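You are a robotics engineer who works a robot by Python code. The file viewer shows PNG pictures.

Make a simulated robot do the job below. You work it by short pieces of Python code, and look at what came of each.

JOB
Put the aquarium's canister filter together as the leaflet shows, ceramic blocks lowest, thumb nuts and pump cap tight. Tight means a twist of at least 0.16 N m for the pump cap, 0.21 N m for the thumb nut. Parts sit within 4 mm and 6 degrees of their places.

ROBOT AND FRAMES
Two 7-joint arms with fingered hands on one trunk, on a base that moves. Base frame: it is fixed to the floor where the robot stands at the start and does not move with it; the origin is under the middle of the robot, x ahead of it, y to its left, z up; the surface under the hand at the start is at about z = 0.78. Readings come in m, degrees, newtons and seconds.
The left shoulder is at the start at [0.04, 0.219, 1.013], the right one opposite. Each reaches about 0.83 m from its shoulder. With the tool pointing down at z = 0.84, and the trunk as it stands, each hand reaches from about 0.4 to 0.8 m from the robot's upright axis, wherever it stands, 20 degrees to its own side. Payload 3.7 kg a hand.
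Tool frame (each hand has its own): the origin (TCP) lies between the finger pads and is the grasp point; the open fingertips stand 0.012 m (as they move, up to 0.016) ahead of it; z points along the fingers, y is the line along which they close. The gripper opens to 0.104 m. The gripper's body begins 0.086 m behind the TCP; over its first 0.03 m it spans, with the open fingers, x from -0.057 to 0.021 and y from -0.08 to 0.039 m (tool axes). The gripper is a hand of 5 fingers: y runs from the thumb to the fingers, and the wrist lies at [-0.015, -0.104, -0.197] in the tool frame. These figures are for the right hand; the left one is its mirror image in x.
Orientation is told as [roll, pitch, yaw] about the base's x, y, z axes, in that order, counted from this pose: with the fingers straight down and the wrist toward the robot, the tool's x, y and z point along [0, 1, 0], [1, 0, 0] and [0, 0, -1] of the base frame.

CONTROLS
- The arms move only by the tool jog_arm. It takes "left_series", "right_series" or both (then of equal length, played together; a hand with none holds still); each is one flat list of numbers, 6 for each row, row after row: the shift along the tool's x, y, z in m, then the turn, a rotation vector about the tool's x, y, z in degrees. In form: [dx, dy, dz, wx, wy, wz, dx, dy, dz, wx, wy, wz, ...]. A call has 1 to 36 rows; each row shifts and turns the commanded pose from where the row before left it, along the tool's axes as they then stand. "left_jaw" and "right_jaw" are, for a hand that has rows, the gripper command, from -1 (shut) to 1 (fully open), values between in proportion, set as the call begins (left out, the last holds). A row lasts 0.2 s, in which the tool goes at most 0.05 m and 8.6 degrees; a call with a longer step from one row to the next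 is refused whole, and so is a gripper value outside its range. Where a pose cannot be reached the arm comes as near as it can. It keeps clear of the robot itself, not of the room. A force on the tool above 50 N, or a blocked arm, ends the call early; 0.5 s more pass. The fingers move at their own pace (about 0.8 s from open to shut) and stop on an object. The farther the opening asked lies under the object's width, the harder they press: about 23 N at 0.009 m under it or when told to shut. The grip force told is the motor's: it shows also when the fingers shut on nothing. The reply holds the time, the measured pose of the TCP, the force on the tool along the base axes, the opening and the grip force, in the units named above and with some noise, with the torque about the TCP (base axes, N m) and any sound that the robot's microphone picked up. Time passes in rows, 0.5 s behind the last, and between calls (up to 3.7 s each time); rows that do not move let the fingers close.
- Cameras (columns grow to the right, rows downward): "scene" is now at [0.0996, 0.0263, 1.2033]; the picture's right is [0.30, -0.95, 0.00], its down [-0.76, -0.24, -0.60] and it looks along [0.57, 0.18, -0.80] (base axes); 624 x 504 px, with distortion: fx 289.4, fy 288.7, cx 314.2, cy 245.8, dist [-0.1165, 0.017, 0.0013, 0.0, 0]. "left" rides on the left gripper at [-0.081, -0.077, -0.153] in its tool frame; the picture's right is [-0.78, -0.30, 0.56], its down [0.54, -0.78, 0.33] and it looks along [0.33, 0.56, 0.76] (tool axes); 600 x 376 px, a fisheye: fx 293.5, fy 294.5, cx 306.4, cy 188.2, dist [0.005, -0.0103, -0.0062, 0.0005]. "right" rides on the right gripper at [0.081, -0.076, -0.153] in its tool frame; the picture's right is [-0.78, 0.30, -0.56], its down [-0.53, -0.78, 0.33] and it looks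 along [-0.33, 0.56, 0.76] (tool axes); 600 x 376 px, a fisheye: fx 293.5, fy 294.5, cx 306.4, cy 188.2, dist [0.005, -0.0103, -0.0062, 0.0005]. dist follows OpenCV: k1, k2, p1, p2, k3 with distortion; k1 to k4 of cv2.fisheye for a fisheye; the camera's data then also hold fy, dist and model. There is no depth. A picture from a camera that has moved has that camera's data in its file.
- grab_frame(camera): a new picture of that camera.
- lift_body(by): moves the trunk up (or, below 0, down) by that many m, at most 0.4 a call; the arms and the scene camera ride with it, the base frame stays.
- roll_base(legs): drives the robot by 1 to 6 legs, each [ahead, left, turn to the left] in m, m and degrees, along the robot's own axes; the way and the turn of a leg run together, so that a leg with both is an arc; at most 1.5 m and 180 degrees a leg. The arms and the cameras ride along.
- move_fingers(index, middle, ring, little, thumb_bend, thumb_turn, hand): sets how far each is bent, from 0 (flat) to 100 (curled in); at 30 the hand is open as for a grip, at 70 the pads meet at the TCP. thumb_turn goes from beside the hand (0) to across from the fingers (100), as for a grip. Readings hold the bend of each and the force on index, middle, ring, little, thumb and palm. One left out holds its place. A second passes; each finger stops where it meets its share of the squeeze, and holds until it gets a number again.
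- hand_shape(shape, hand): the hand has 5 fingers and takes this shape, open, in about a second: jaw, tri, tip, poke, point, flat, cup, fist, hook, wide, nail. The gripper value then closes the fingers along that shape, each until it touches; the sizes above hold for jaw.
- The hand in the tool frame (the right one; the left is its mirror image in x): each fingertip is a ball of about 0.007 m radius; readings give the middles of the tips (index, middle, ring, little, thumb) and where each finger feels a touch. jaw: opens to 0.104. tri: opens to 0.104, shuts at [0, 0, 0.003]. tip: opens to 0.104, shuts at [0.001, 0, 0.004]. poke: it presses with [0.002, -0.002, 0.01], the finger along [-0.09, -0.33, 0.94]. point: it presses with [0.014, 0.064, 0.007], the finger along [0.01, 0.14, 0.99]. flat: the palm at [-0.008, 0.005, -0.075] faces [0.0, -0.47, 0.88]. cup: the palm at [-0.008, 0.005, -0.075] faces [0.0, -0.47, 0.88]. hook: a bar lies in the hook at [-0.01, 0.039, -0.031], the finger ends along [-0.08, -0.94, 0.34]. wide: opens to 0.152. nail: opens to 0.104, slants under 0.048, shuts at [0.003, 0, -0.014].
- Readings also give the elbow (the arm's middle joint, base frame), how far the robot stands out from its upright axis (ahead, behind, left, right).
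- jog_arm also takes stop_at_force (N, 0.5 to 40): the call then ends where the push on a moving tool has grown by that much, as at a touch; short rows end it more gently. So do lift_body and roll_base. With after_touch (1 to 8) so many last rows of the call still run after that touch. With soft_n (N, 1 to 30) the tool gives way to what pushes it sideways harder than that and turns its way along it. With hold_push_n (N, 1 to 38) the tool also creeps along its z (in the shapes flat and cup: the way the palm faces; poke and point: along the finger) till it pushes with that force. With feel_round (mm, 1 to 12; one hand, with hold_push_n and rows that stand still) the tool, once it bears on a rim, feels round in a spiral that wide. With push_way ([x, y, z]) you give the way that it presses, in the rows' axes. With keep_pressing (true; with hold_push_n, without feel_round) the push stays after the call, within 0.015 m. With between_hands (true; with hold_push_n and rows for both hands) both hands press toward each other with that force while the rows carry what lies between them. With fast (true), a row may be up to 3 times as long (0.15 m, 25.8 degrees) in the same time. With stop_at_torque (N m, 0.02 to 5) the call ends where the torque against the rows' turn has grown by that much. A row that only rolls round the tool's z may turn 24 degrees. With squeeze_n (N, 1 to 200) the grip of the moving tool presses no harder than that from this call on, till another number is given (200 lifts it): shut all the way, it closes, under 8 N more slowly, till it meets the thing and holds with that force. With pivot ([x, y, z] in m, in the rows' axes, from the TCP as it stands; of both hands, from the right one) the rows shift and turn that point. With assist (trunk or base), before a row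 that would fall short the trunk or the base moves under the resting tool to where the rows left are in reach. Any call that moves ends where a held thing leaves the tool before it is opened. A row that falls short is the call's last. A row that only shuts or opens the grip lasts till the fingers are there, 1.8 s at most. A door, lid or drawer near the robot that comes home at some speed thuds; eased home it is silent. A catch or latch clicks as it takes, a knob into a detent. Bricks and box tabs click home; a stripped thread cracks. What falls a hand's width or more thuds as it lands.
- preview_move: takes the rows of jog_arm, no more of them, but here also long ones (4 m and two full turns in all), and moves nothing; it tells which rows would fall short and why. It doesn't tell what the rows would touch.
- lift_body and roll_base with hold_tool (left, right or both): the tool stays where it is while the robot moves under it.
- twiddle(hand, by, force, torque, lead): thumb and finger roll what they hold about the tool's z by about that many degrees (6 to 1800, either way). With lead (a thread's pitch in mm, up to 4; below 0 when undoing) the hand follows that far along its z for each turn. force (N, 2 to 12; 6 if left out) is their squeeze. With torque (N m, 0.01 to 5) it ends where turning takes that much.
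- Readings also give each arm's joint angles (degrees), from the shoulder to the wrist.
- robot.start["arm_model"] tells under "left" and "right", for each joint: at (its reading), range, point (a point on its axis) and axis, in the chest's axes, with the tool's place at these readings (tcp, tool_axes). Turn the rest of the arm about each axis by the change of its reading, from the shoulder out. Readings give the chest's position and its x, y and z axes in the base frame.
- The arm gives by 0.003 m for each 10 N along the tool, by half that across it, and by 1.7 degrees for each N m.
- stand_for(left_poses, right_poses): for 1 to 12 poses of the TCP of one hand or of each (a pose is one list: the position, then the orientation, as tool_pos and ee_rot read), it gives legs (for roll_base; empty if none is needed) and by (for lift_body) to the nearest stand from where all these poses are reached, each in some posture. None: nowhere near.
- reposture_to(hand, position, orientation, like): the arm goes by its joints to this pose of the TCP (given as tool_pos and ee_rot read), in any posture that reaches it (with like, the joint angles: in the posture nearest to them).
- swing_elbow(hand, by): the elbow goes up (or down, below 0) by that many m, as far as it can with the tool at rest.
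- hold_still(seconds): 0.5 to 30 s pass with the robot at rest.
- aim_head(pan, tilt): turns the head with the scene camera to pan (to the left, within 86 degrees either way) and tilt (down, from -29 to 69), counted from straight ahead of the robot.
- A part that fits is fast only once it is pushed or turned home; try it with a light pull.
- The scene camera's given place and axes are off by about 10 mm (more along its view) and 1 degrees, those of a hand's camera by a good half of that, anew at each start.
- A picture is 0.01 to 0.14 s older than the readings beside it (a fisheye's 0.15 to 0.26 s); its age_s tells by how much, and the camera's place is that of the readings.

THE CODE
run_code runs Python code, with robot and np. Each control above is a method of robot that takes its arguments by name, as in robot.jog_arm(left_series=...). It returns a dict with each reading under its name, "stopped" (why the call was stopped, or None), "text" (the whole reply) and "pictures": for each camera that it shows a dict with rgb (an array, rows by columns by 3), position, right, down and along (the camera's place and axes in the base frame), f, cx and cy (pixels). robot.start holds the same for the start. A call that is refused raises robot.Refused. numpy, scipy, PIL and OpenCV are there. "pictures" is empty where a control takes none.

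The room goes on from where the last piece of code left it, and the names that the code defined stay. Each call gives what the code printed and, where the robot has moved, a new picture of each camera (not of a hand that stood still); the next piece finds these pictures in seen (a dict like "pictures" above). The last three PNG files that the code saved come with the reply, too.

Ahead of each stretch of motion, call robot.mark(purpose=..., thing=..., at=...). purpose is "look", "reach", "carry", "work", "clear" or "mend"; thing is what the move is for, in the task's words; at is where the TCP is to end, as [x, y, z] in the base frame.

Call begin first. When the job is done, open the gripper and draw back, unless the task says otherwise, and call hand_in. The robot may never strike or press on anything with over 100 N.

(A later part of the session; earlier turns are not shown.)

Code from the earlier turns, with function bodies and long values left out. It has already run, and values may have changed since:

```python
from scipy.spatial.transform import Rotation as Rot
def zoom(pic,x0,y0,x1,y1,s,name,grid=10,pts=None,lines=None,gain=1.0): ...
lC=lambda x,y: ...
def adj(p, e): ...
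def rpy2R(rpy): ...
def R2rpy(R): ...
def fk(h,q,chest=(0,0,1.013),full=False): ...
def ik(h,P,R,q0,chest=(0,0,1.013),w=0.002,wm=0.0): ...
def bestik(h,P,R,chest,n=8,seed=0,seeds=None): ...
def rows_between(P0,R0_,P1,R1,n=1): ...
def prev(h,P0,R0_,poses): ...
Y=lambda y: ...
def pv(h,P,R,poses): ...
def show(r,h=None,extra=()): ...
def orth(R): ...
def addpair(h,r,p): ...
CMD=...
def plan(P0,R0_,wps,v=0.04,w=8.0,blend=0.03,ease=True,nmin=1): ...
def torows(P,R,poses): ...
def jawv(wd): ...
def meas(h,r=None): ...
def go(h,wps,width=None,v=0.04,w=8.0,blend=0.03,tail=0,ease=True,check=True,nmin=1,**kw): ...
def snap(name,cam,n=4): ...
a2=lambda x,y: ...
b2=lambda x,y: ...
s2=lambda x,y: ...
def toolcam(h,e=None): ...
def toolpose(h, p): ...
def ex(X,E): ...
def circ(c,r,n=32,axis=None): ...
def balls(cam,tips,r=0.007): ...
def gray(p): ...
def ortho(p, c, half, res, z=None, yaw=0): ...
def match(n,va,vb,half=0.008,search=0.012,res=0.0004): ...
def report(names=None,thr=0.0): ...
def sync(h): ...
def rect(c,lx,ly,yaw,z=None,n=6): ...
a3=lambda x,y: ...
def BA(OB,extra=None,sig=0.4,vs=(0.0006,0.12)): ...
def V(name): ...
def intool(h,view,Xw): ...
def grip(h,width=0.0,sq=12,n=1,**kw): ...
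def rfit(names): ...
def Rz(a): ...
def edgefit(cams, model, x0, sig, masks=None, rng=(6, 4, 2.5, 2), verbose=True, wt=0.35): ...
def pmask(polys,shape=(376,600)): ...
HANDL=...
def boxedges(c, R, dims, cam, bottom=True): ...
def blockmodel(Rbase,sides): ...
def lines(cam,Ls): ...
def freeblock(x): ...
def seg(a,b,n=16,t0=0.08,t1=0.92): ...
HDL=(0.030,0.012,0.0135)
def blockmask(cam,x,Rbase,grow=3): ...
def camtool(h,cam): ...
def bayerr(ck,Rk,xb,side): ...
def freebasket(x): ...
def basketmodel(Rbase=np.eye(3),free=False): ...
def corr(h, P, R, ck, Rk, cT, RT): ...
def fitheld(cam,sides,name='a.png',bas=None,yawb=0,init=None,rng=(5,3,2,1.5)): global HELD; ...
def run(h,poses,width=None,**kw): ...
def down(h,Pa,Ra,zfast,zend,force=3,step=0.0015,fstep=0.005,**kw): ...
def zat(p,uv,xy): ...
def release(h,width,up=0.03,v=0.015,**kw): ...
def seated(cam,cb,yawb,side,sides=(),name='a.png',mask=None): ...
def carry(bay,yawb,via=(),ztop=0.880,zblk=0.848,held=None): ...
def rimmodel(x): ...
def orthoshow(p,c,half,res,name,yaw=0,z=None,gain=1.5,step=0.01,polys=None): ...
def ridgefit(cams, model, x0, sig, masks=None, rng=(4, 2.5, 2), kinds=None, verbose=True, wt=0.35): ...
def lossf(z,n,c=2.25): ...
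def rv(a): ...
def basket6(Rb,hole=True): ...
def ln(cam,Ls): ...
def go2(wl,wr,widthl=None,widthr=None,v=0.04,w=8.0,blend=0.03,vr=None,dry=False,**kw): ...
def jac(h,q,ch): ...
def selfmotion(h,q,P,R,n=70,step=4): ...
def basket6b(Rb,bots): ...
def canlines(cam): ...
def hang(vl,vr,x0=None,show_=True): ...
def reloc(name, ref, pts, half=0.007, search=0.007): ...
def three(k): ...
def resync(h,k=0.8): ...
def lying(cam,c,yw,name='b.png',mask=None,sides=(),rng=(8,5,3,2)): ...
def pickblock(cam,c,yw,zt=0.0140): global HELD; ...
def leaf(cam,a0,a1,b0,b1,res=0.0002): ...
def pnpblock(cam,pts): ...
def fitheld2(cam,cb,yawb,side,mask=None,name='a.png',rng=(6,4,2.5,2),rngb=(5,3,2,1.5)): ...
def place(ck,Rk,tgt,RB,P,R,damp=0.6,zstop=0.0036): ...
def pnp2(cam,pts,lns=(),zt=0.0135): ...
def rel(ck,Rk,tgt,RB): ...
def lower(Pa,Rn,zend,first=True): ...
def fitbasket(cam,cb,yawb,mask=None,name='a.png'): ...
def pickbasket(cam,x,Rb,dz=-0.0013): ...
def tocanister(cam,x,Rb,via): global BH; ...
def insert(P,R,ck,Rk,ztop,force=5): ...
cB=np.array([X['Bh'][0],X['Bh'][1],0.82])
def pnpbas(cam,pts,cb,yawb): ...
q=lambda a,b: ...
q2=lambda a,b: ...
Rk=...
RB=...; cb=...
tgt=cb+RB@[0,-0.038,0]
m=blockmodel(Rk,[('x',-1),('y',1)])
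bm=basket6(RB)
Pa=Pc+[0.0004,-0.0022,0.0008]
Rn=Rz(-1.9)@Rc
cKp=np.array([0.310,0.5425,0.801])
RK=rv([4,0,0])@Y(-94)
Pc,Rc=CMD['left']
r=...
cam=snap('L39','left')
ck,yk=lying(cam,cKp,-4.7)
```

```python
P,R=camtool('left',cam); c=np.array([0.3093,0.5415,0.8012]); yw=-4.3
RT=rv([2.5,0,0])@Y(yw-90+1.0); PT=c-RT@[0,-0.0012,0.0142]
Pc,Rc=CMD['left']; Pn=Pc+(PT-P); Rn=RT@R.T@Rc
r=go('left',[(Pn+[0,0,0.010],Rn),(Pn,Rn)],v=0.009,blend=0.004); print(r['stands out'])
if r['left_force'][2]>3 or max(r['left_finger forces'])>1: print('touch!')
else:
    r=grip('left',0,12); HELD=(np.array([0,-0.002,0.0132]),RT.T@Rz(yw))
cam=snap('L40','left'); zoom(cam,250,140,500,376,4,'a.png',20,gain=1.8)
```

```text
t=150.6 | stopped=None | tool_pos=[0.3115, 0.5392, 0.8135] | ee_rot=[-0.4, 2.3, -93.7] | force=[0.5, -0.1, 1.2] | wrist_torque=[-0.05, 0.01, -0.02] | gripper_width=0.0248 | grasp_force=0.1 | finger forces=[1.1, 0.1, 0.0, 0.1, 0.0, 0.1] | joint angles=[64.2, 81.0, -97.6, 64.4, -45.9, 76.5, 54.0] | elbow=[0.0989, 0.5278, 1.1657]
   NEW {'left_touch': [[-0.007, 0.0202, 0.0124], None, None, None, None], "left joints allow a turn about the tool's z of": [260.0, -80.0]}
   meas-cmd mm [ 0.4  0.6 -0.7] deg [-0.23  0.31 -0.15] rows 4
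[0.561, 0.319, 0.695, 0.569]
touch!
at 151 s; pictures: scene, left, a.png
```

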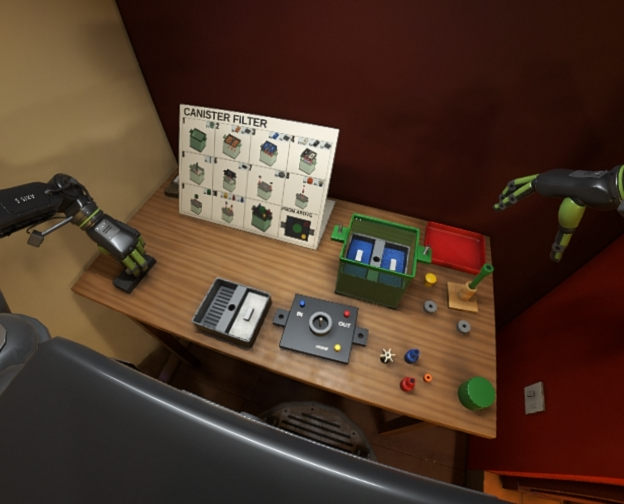

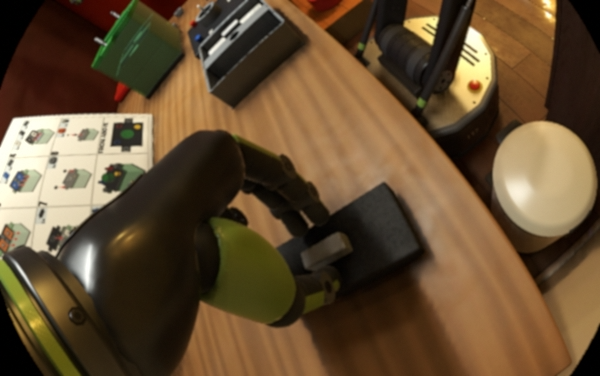

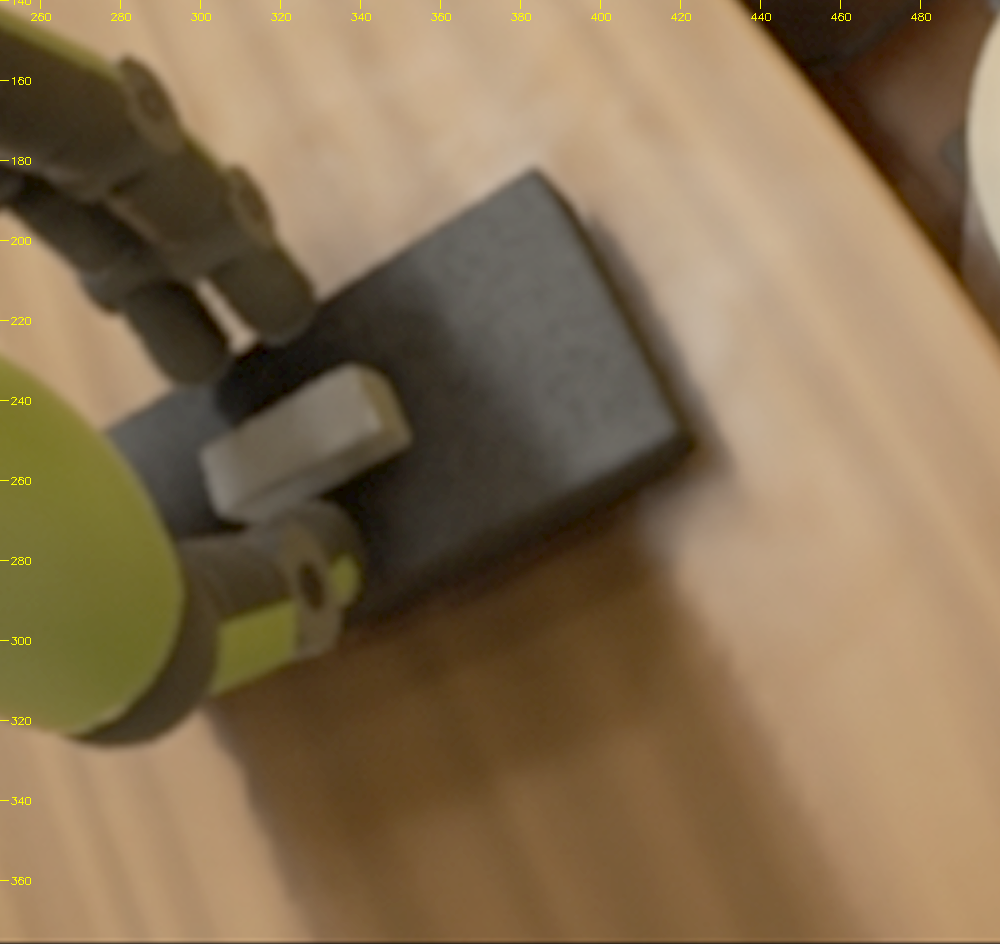

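```python
Pc,Rc=CMD['left']
r=run('left',[(Pc+[0,0.0008,0.0016],Rc),(Pc+[0,0.0008,0.0016],Rc)],width=0.0,squeeze_n=12)
print(r['left_fingertips'])
cam=snap('L41','left'); zoom(cam,250,140,500,376,4,'a.png',20,gain=1.8)
```

```text
t=151.4 | stopped=None | tool_pos=[0.3106, 0.5401, 0.8151] | ee_rot=[-0.4, 2.5, -93.7] | force=[-0.1, -0.5, 1.8] | wrist_torque=[-0.01, -0.01, -0.03] | gripper_width=0.005 | grasp_force=4.7 | finger forces=[1.3, 1.3, 0.0, 0.0, 2.1, 0.1] | joint angles=[64.4, 81.2, -97.5, 64.5, -46.1, 76.7, 54.1] | elbow=[0.1006, 0.5297, 1.1657]
   NEW {'left_touch': [[-0.0094, 0.0042, 0.0046], [0.0083, 0.0045, 0.0052], None, None, [-0.0001, -0.0084, 0.0032]], "left joints allow a turn about the tool's z of": [260.0, -80.0]}
   meas-end mm [-0.5  0.7 -0.7] deg [-0.03  0.3  -0.15] rows 2
[[-0.0092, 0.01, 0.0052], [0.0074, 0.0101, 0.0048], [0.0249, -0.007, -0.0564], [0.0361, -0.008, -0.0618], [-0.0003, -0.0159, 0.0044]]
at 151 s; pictures: scene, left, a.png
```

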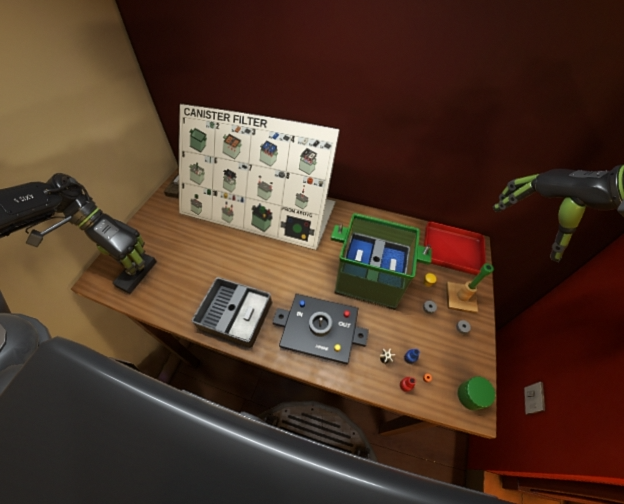

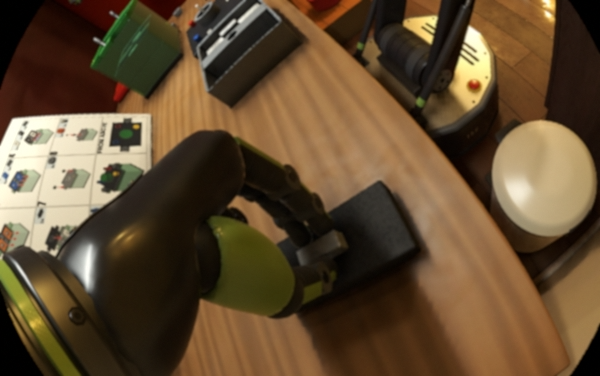

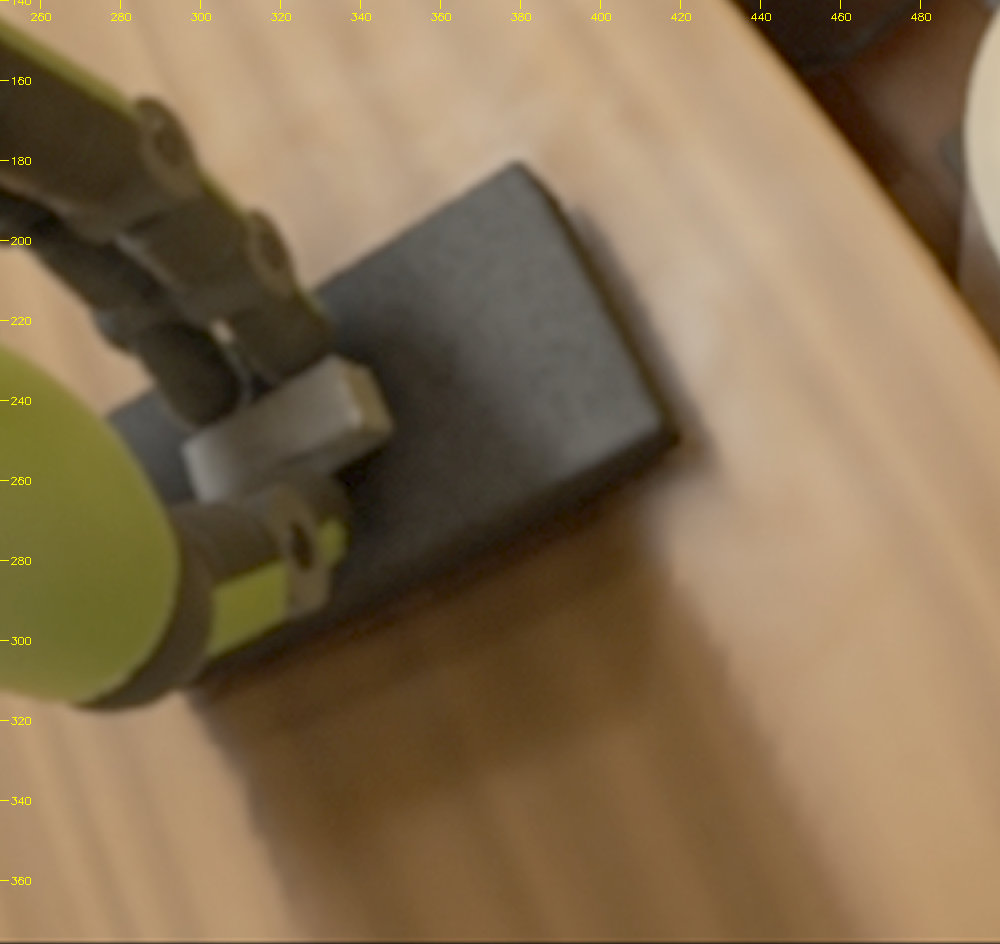

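```python
g=robot.grab_frame(camera='left'); print({k:v for k,v in g.items() if 'grasp' in k or 'finger f' in k})
THING='black pad'; cB=np.array([0.2962,0.2512,0.8195]); yawB=0.2
Pc,Rc=CMD['left']; HELD=(np.array([0,-0.0015,0.0132]),Y(-93.7).T@Rz(-4.0))
RT=rpy2R([0.2,-0.3,-89.6]); bay=cB+[0,0.038,0]; PT=np.r_[bay[:2],0.8445]-RT@HELD[0]+[0,-0.001,0.001]
robot.mark(purpose='carry',thing=THING,at=[float(PT[0]),float(PT[1]),0.8235])
poses=[(Pc,Rc),(Pc+[0,0,0.003],Rc)]+plan(Pc+[0,0,0.003],Rc,[(np.r_[Pc[:2]+[0,-0.005],0.878],Rc),(np.r_[PT[:2],0.880],RT),(PT,RT)],v=0.032,blend=0.028)
print(pv('left',Pc,Rc,poses[::3]+poses[-1:]))
r=run('left',poses)
cam=snap('L42','left'); zoom(cam,220,100,500,376,4.5,'a.png',20,gain=1.9)
```

```text
{}
every row is in reach
t=154.6 | stopped=None | tool_pos=[0.2948, 0.2876, 0.8576] | ee_rot=[0.0, -0.3, -89.5] | force=[0.2, 0.0, -1.0] | wrist_torque=[-0.03, -0.01, -0.02] | gripper_width=0.0067 | grasp_force=11.7 | finger forces=[5.7, 5.2, 0.0, 0.0, 11.1, 0.0] | joint angles=[63.0, 85.4, -91.1, 118.0, -66.3, 49.7, 104.5] | elbow=[0.081, 0.5361, 1.1752]
   NEW {'left_touch': [[-0.0092, 0.0042, 0.0052], [0.008, 0.0052, 0.004], None, None, [-0.0001, -0.0081, 0.0029]], "left joints allow a turn about the tool's z of": [210.0, -40.0]}
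   meas-end mm [-1.4  0.8 -1.1] deg [-0.   0.2  0.1] rows 14
at 155 s; pictures: scene, left, a.png
```

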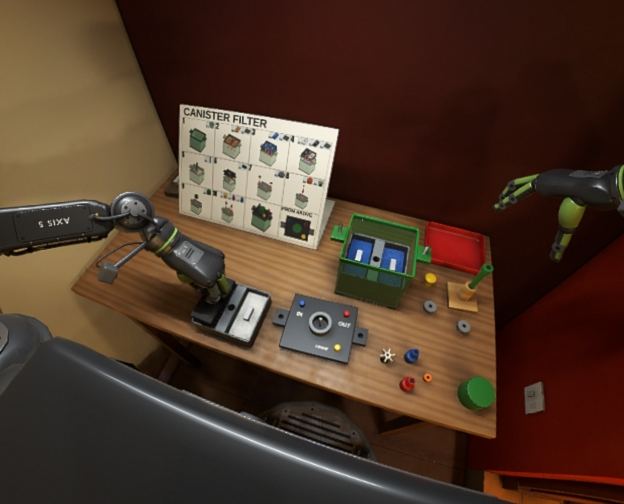

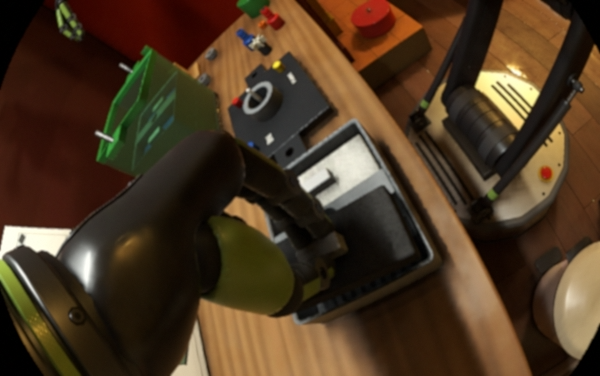

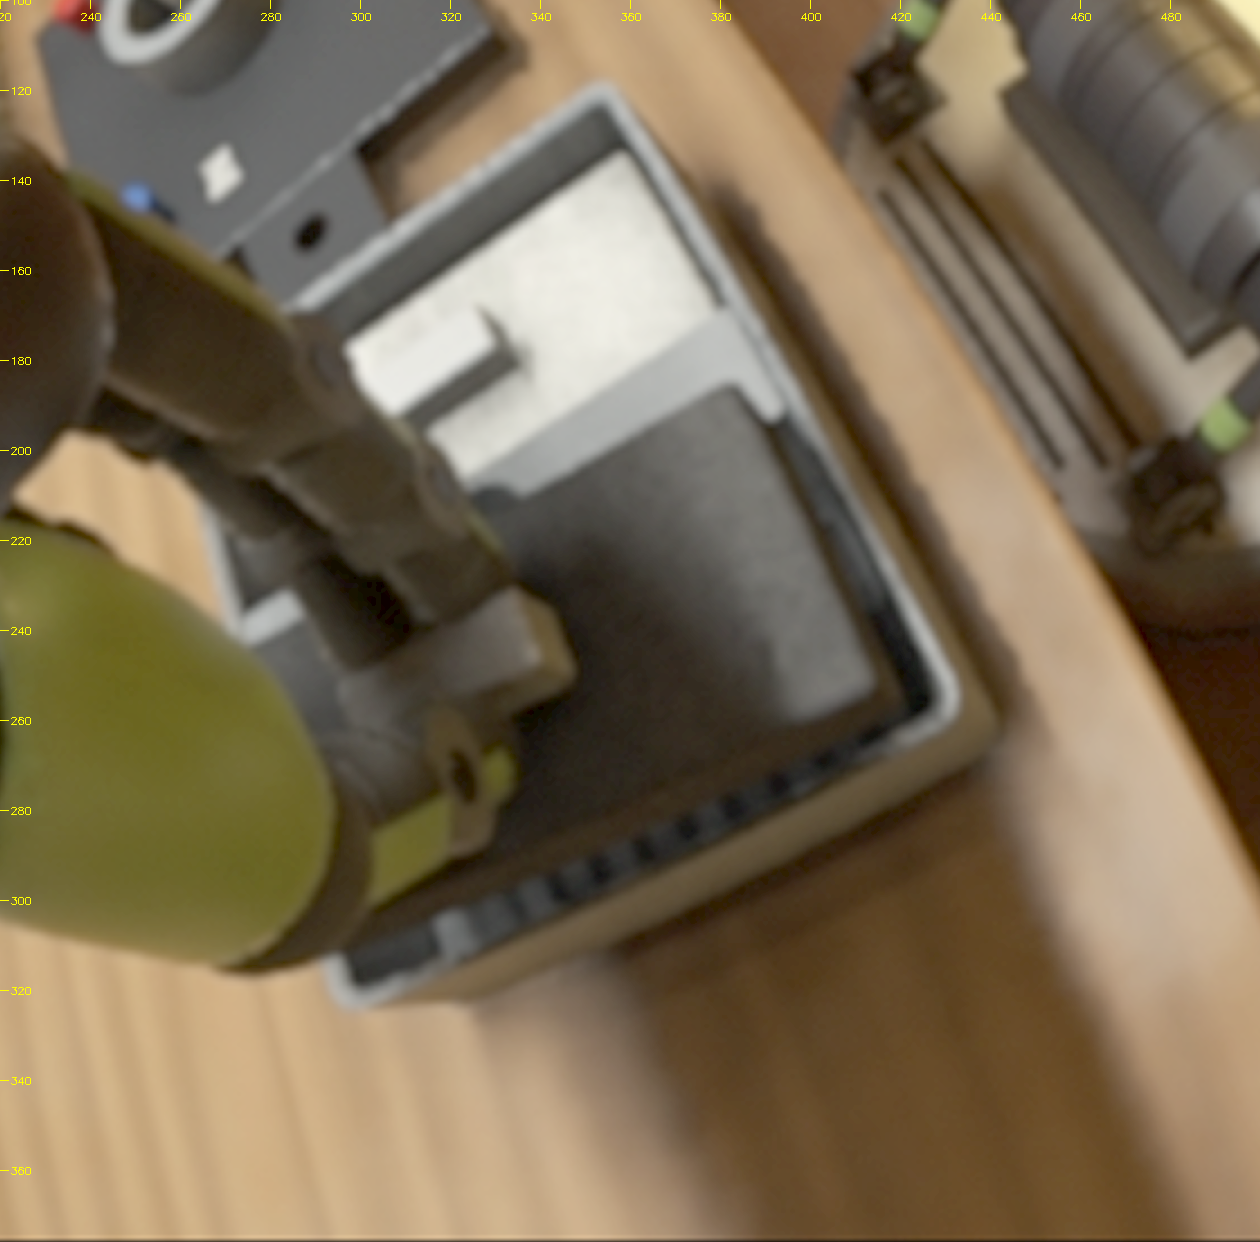

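```python
cam=snap('L42','left',8)
zoom(cam,360,170,450,290,9,'b.png',10,gain=2.0)
ck,Rk=pnp2(cam,[((-1,-1,0),(381.8,184.8)),((-1,1,0),(414.9,253.8)),((-1,1,-1),(422.4,258.6))],
  lns=[((-1,1,-1),(1,1,-1),(375.6,279.6)),((-1,1,-1),(1,1,-1),(320,302.7)),((-1,1,-1),(1,1,-1),(298.2,310.7)),((-1,-1,0),(1,-1,0),(341.1,208.2)),((-1,-1,0),(1,-1,0),(280,240.7))])
print(ck,Rot.from_matrix(Rk).as_rotvec(degrees=True))
bm=basket6(Rz(yawB),hole=False); xb=ridgefit(cam,bm,np.r_[cB,0,0,0],[.003,.003,.0008,.3,.3,1.5],HANDL|blockmask(cam,np.r_[ck,0,0,0],Rk),rng=(6,4,2.5,2))
cb=xb[:3]; RB=rv(xb[3:6])@Rz(yawB)
tgt=cb+RB@[0,0.038,0]; rel(ck,Rk,tgt,RB)
m=blockmodel(Rk,[('x',-1),('y',1)])
zoom(cam,250,110,460,340,5,'a.png',20,gain=1.9,lines=lines(cam,m(np.r_[ck,0,0,0]))+ln(cam,bm(xb)))
for sx in(-1,1):
  for sy in(-1,1): print(sx,sy,(RB.T@(ck+Rk@[sx*.0525,sy*.02475,-.02]-cb)*1000).round(1))
```

```text
[ 0.001   0.0006 -0.0016 -0.433  -1.1103 -3.1985] [ 1.1 -1.  -0.2  0.5 -1.1 -0.3  0.3  0.3  0.5 -0.6  0.1]
held [ 0.001  -0.0016  0.0151]
[0.2952 0.2884 0.8426] [-0.8487 -1.1441 -2.8449]
fit [ 0.294   0.2543  0.8203  0.0719 -0.1045  0.1182] n 59 med 0.14 sd [0.0001 0.0001 0.0004 0.2075 0.2457 0.1087]
bottom-bay [ 1.8 -4.2  2.3] top-bay [ 1.5 -3.9 22.3] turn [0.91 1.04 3.16]
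-1 -1 [-52.   11.9   1.7]
-1 1 [-49.2  61.3   1. ]
1 -1 [52.9  6.1  3.7]
1 1 [55.6 55.6  2.9]
at 155 s; pictures: b.png, a.png
```

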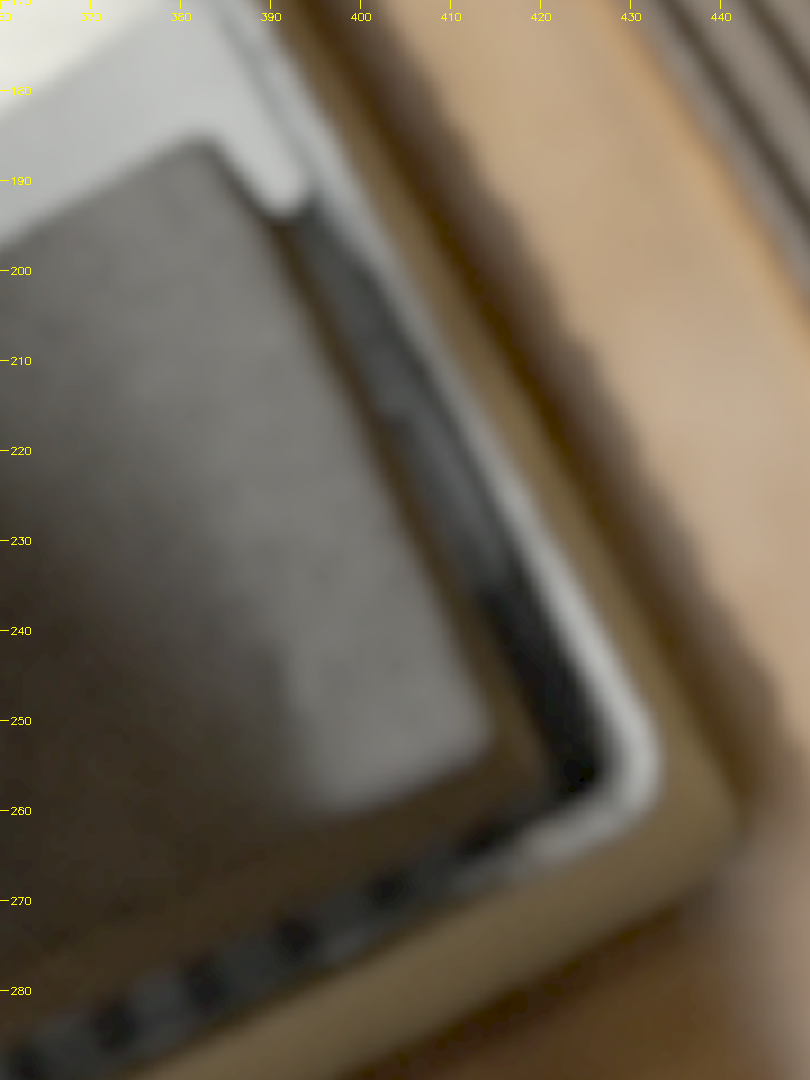

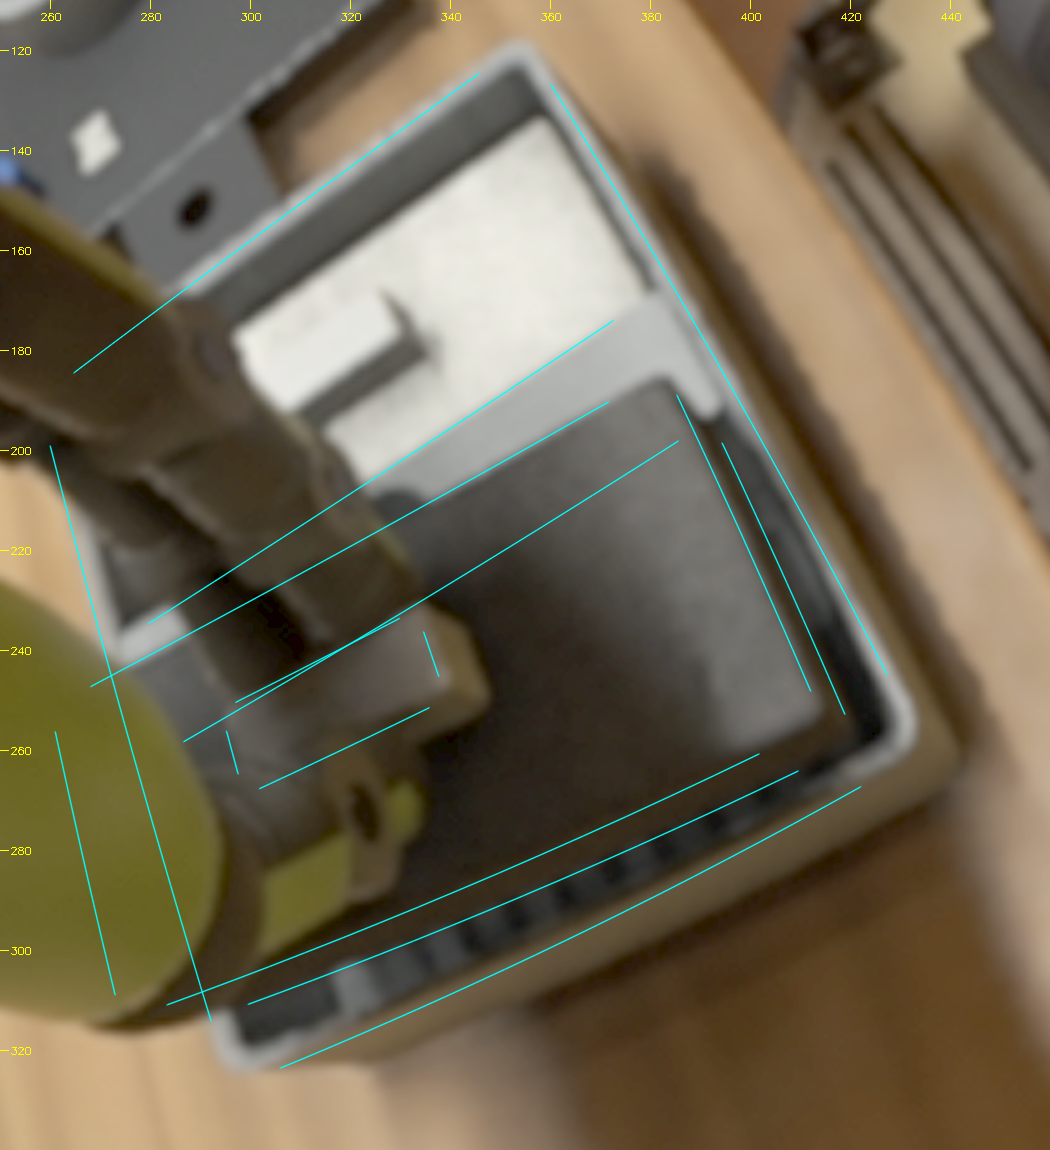

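```python
Pc,Rc=CMD['left']; Pa=Pc+[-0.001,0.0038,-0.0003]; Rn=rv([0.4,0.5,3.1])@Rc
r=run('left',[(Pa,Rn),(Pa,Rn)])
cam=snap('L43','left',8); zoom(cam,250,110,460,340,5,'a.png',20,gain=1.9)
```

```text
t=155.2 | stopped=None | tool_pos=[0.2936, 0.2894, 0.8581] | ee_rot=[-0.3, 0.1, -86.4] | force=[0.6, 0.1, -0.7] | wrist_torque=[0.0, -0.01, -0.03] | gripper_width=0.0067 | grasp_force=11.6 | finger forces=[5.8, 5.3, 0.0, 0.1, 11.1, 0.1] | joint angles=[62.8, 86.5, -91.1, 118.9, -67.3, 48.1, 107.5] | elbow=[0.0762, 0.536, 1.1797]
   NEW {'left_touch': [[-0.0081, 0.0036, 0.0049], [0.0077, 0.0049, 0.0043], None, None, [-0.0001, -0.0077, 0.0028]], "left joints allow a turn about the tool's z of": [220.0, -30.0]}
   meas-end mm [-1.6 -1.2 -0.3] deg [-0.02  0.01  0.1 ] rows 2
at 155 s; pictures: scene, left, a.png
```

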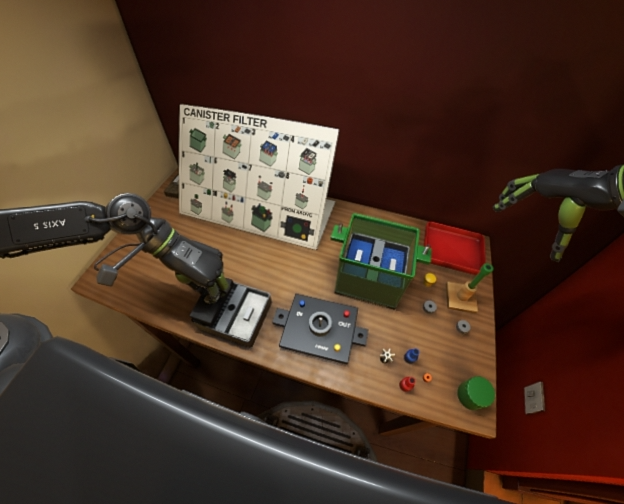

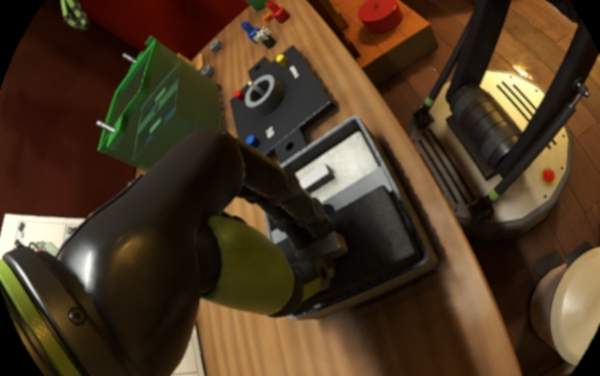

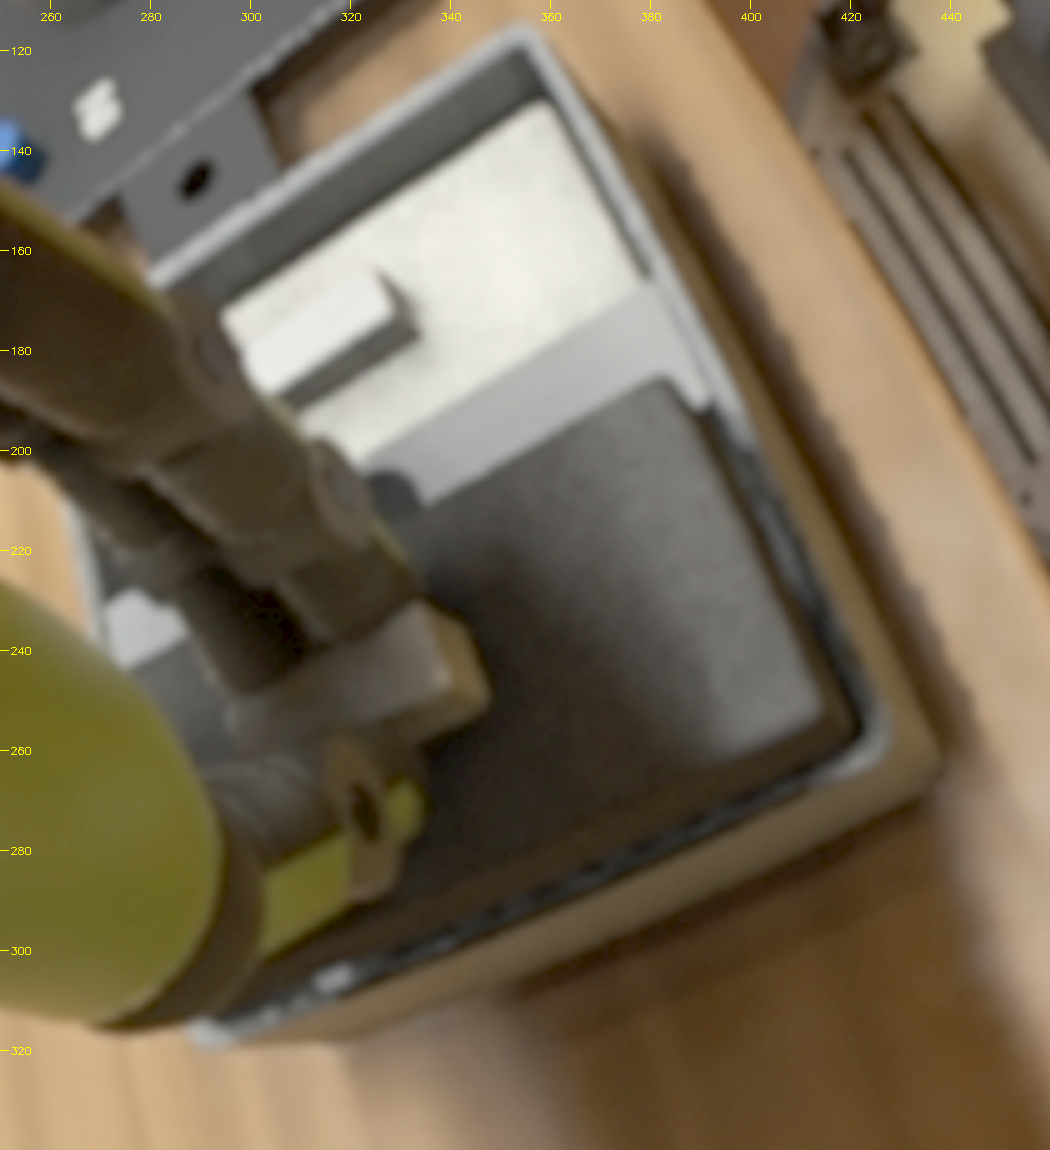

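```python
ck,Rk=pnp2(cam,[((-1,-1,0),(382.0,184.6)),((-1,1,0),(414.9,253.8)),((-1,1,-1),(422.0,258.0))],
  lns=[((-1,1,-1),(1,1,-1),(376,279.4)),((-1,1,-1),(1,1,-1),(320,302.5)),((-1,1,-1),(1,1,-1),(298.2,310.7)),((-1,-1,0),(1,-1,0),(341.1,207.6)),((-1,-1,0),(1,-1,0),(280,240.9))])
xb=ridgefit(cam,bm,np.r_[cb,0,0,0],[.003,.003,.0008,.3,.3,1.5],HANDL|blockmask(cam,np.r_[ck,0,0,0],Rk),rng=(4,2.5,2))
cb=xb[:3]; RB=rv(xb[3:6])@Rz(yawB)
tgt=cb+RB@[0,0.038,0]; rel(ck,Rk,tgt,RB)
m=blockmodel(Rk,[('x',-1),('y',1)])
zoom(cam,250,110,460,340,5,'a.png',20,gain=1.9,lines=lines(cam,m(np.r_[ck,0,0,0]))+ln(cam,bm(xb)))
for sx in(-1,1):
  for sy in(-1,1): print(sx,sy,(RB.T@(ck+Rk@[sx*.0525,sy*.02475,-.02]-cb)*1000).round(1))
```

```text
[ 0.0009  0.0006 -0.0016 -0.749  -1.0487 -3.1405] [ 0.7 -1.  -0.2  0.3 -0.8  0.   0.1  0.4  0.4 -0.3 -0.1]
held [ 0.001  -0.0016  0.0151]
fit [ 0.2944  0.2546  0.823  -0.1932 -0.1487  1.2424] n 59 med 0.2 sd [0.0001 0.0002 0.0004 0.2185 0.2581 0.1686]
bottom-bay [ 0.6 -1.5  1. ] top-bay [ 0.3 -1.3 20.9] turn [0.49 0.77 1.2 ]
-1 -1 [-52.4  12.8   0.5]
-1 1 [-51.4  62.3   0. ]
1 -1 [52.5 10.6  1.9]
1 1 [53.6 60.1  1.4]
at 155 s; pictures: a.png
```

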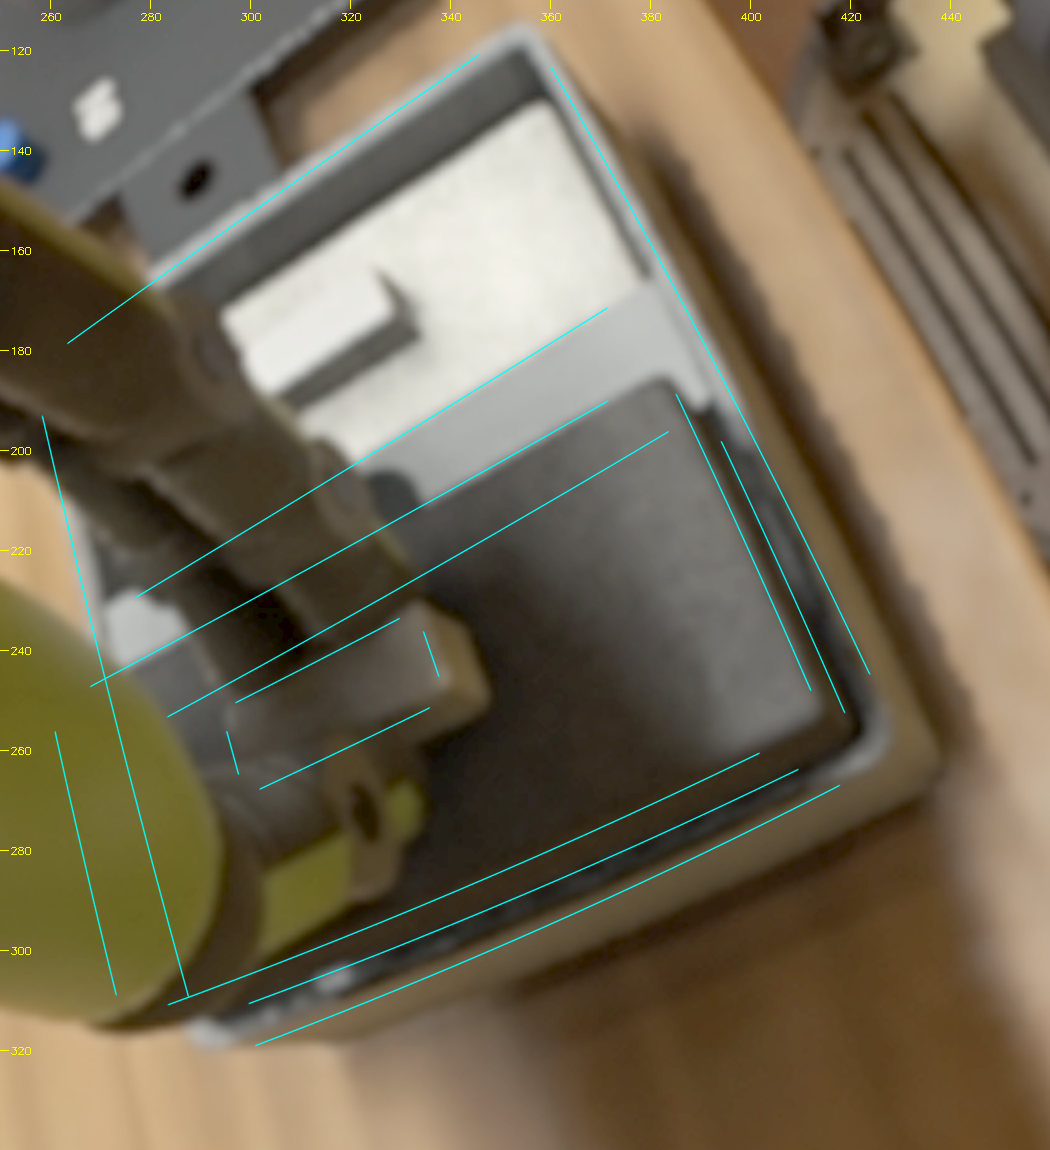

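```python
cb,RB=pnpbas(cam,[((-0.0565,-0.0665),(354.7,117.2)),((-0.0565,0.0665),(425.8,259.5)),((0.0565,0.0665),(290.8,317.8)),((-0.055,-0.0112),(380.2,166.2)),((-0.055,0.0112),(392.2,190.5)),((0.055,-0.0112),(270.7,231.0))],np.r_[cB[:2],0.8205],0.2)
tgt=cb+RB@[0,0.038,0]; rel(ck,Rk,tgt,RB)
zoom(cam,250,110,460,340,5,'a.png',20,gain=1.9,lines=ln(cam,basket6(RB,False)(np.r_[cb,0,0,0])))
for sx in(-1,1):
  for sy in(-1,1): print(sx,sy,(RB.T@(ck+Rk@[sx*.0525,sy*.02475,-.02]-cb)*1000).round(1))
```

```text
basket [ 0.2966  0.2509  0.8179 -0.0058 -0.0383  0.3073] [ 0.7 -1.   0.3 -0.2 -0.4  0.2 -0.3  0.2 -0.3  0.  -0.1  0.6]
bottom-bay [-2.3  2.2  5.9] top-bay [-2.6  2.4 25.9] turn [0.68 0.87 0.27]
-1 -1 [-54.9  15.7   5.4]
-1 1 [-54.6  65.2   4.8]
1 -1 [50.1 15.2  7. ]
1 1 [50.4 64.7  6.4]
at 155 s; pictures: a.png
```

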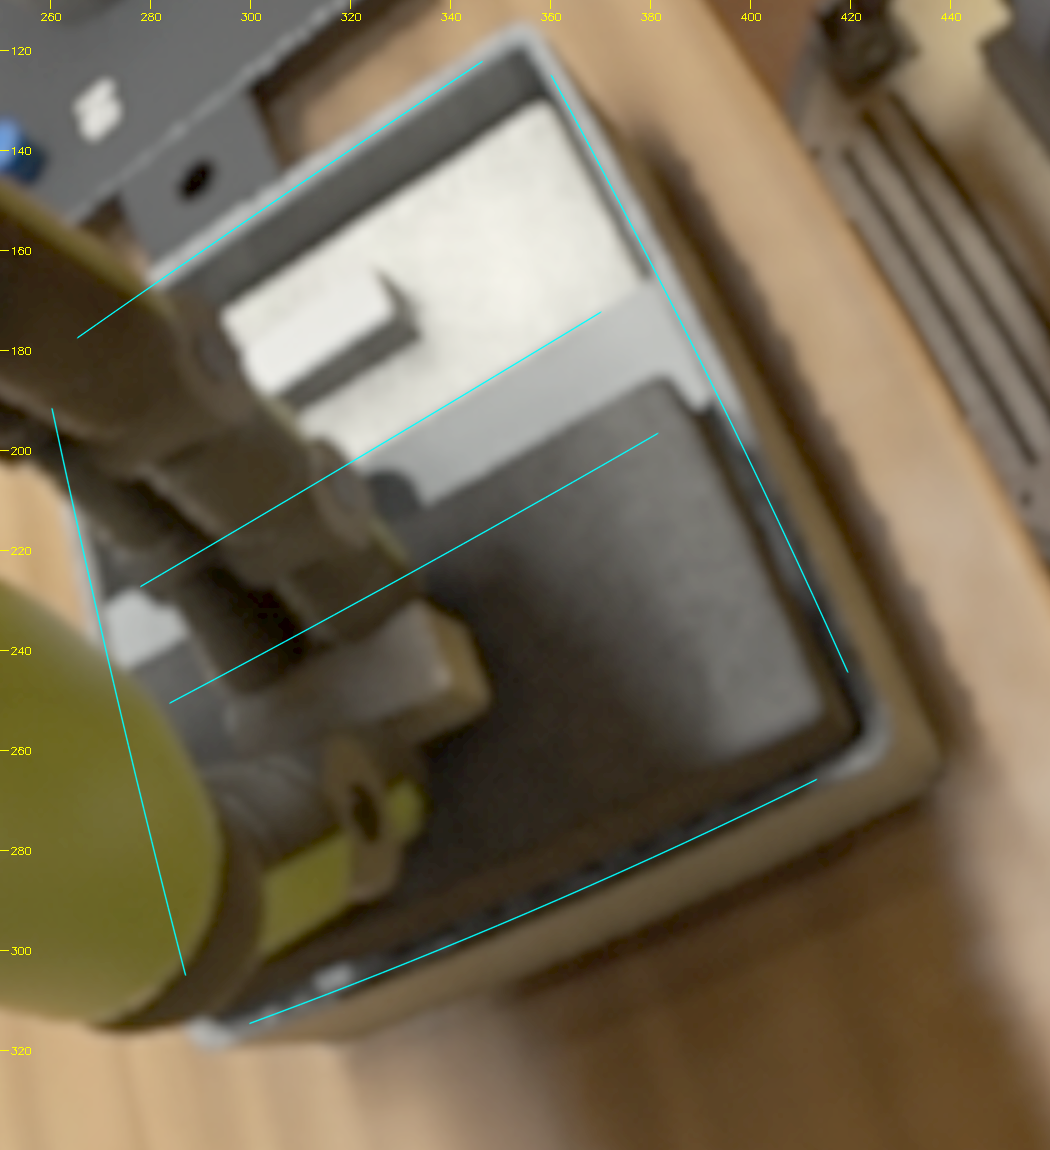

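```python
Pc,Rc=CMD['left']; r=lower(Pc+[0.0007,-0.0003,0],Rz(0.4)@Rc,0.8235)
cam=snap('L44','left'); zoom(cam,230,80,480,376,4,'a.png',20,gain=1.8)
```

```text
t=158.0 | stopped=None | tool_pos=[0.2942, 0.2895, 0.8215] | ee_rot=[-0.2, 0.0, -86.1] | force=[0.1, -0.1, -0.7] | wrist_torque=[0.03, -0.01, 0.02] | gripper_width=0.0078 | grasp_force=12.0 | finger forces=[6.1, 5.2, 0.1, 0.1, 11.4, 0.0] | joint angles=[58.7, 83.3, -93.3, 115.3, -68.1, 43.0, 104.5] | elbow=[0.0875, 0.5329, 1.1686]
   NEW {'left_touch': [[-0.0091, 0.0041, 0.0036], [0.0076, 0.0044, 0.004], None, None, [0.0004, -0.0078, 0.0024]], "left joints allow a turn about the tool's z of": [230.0, -30.0]}
   meas-end mm [-1.7 -0.8 -2. ] deg [-0.11 -0.09 -0.  ] rows 12
at 158 s; pictures: scene, left, a.png
```

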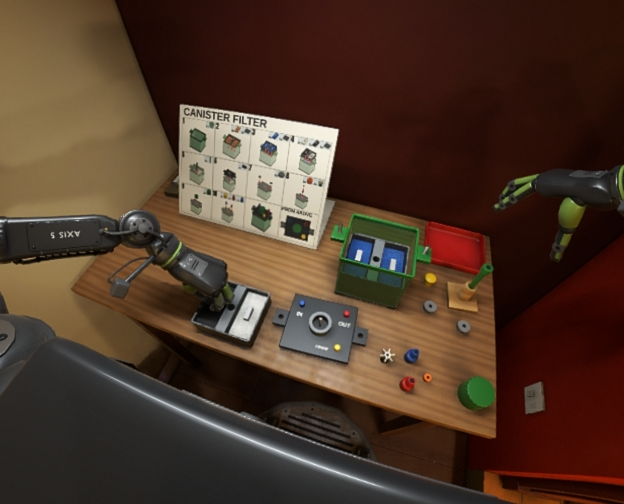

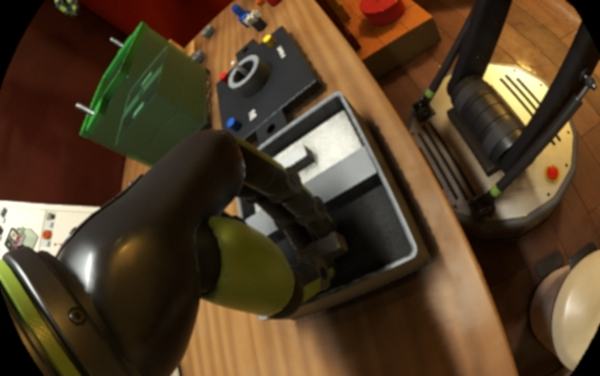

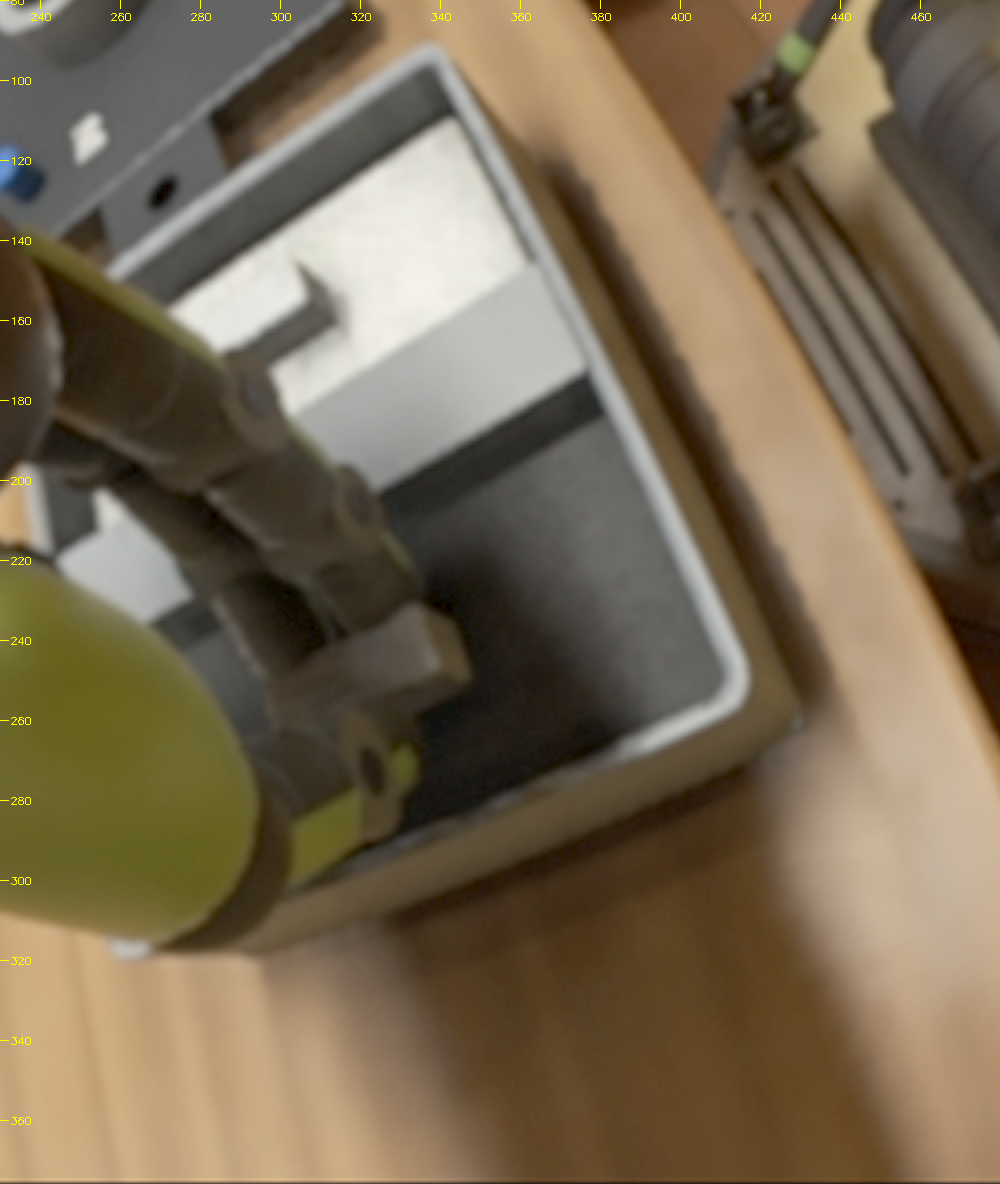

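```python
robot.mark(purpose='clear',thing='black pad',at=[0.295,0.29,0.848])
r=release('left',0.0125,0.024)
cB=np.array([0.2958,0.2518,0.8205]); yawB=0.4
robot.mark(purpose='reach',thing='top basket',at=[0.291,0.252,0.819])
Pc,Rc=CMD['left']
r=go('left',[(np.array([0.2925,0.262,0.850]),Y(-89.6)),(np.array([0.2918,0.2512,0.841]),Y(-89.6))],width=0.0245,v=0.015,blend=0.008)
cam=snap('L45','left',6); x=fitbasket(cam,cB,yawB)
```

```text
t=160.1 | stopped=None | tool_pos=[0.2969, 0.2893, 0.8448] | ee_rot=[-0.2, 0.0, -86.1] | force=[0.3, -0.4, 1.0] | wrist_torque=[0.01, 0.02, 0.0] | gripper_width=0.0141 | grasp_force=0.0 | finger forces=[0.0, 0.1, 0.0, 0.0, 0.0, 0.0] | joint angles=[60.7, 85.2, -91.1, 117.5, -67.8, 46.2, 107.0] | elbow=[0.0805, 0.5349, 1.1777]
   NEW {"left joints allow a turn about the tool's z of": [230.0, -30.0]}
   meas-end mm [ 1.  -1.  -2.7] deg [-0.11 -0.09 -0.  ] rows 5
t=161.9 | stopped=None | tool_pos=[0.2918, 0.2502, 0.8389] | ee_rot=[0.1, 0.2, -89.4] | force=[0.0, 0.5, -0.6] | wrist_torque=[-0.01, 0.0, -0.03] | gripper_width=0.0248 | grasp_force=0.1 | finger forces=[0.0, 0.0, 0.0, 0.0, 0.0, 0.1] | joint angles=[64.5, 80.4, -96.5, 120.7, -74.2, 43.6, 113.4] | elbow=[0.1069, 0.5304, 1.1668]
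   NEW {"left joints allow a turn about the tool's z of": [230.0, -30.0]}
   meas-cmd mm [ 0.  -1.  -2.1] deg [ 0.2 -0.1  0.2] rows 5
fit [ 0.2945  0.2499  0.8192 -0.6085 -1.1718  0.394 ] n 95 med 0.3 sd [0.0001 0.0001 0.0002 0.2558 0.3007 0.0879]
in tool [ 0.0039 -0.0009  0.0206] [  0.032    0.0264 -89.3587] [0.2905 0.2489 0.8398]
at 162 s; pictures: scene, left, a.png
```

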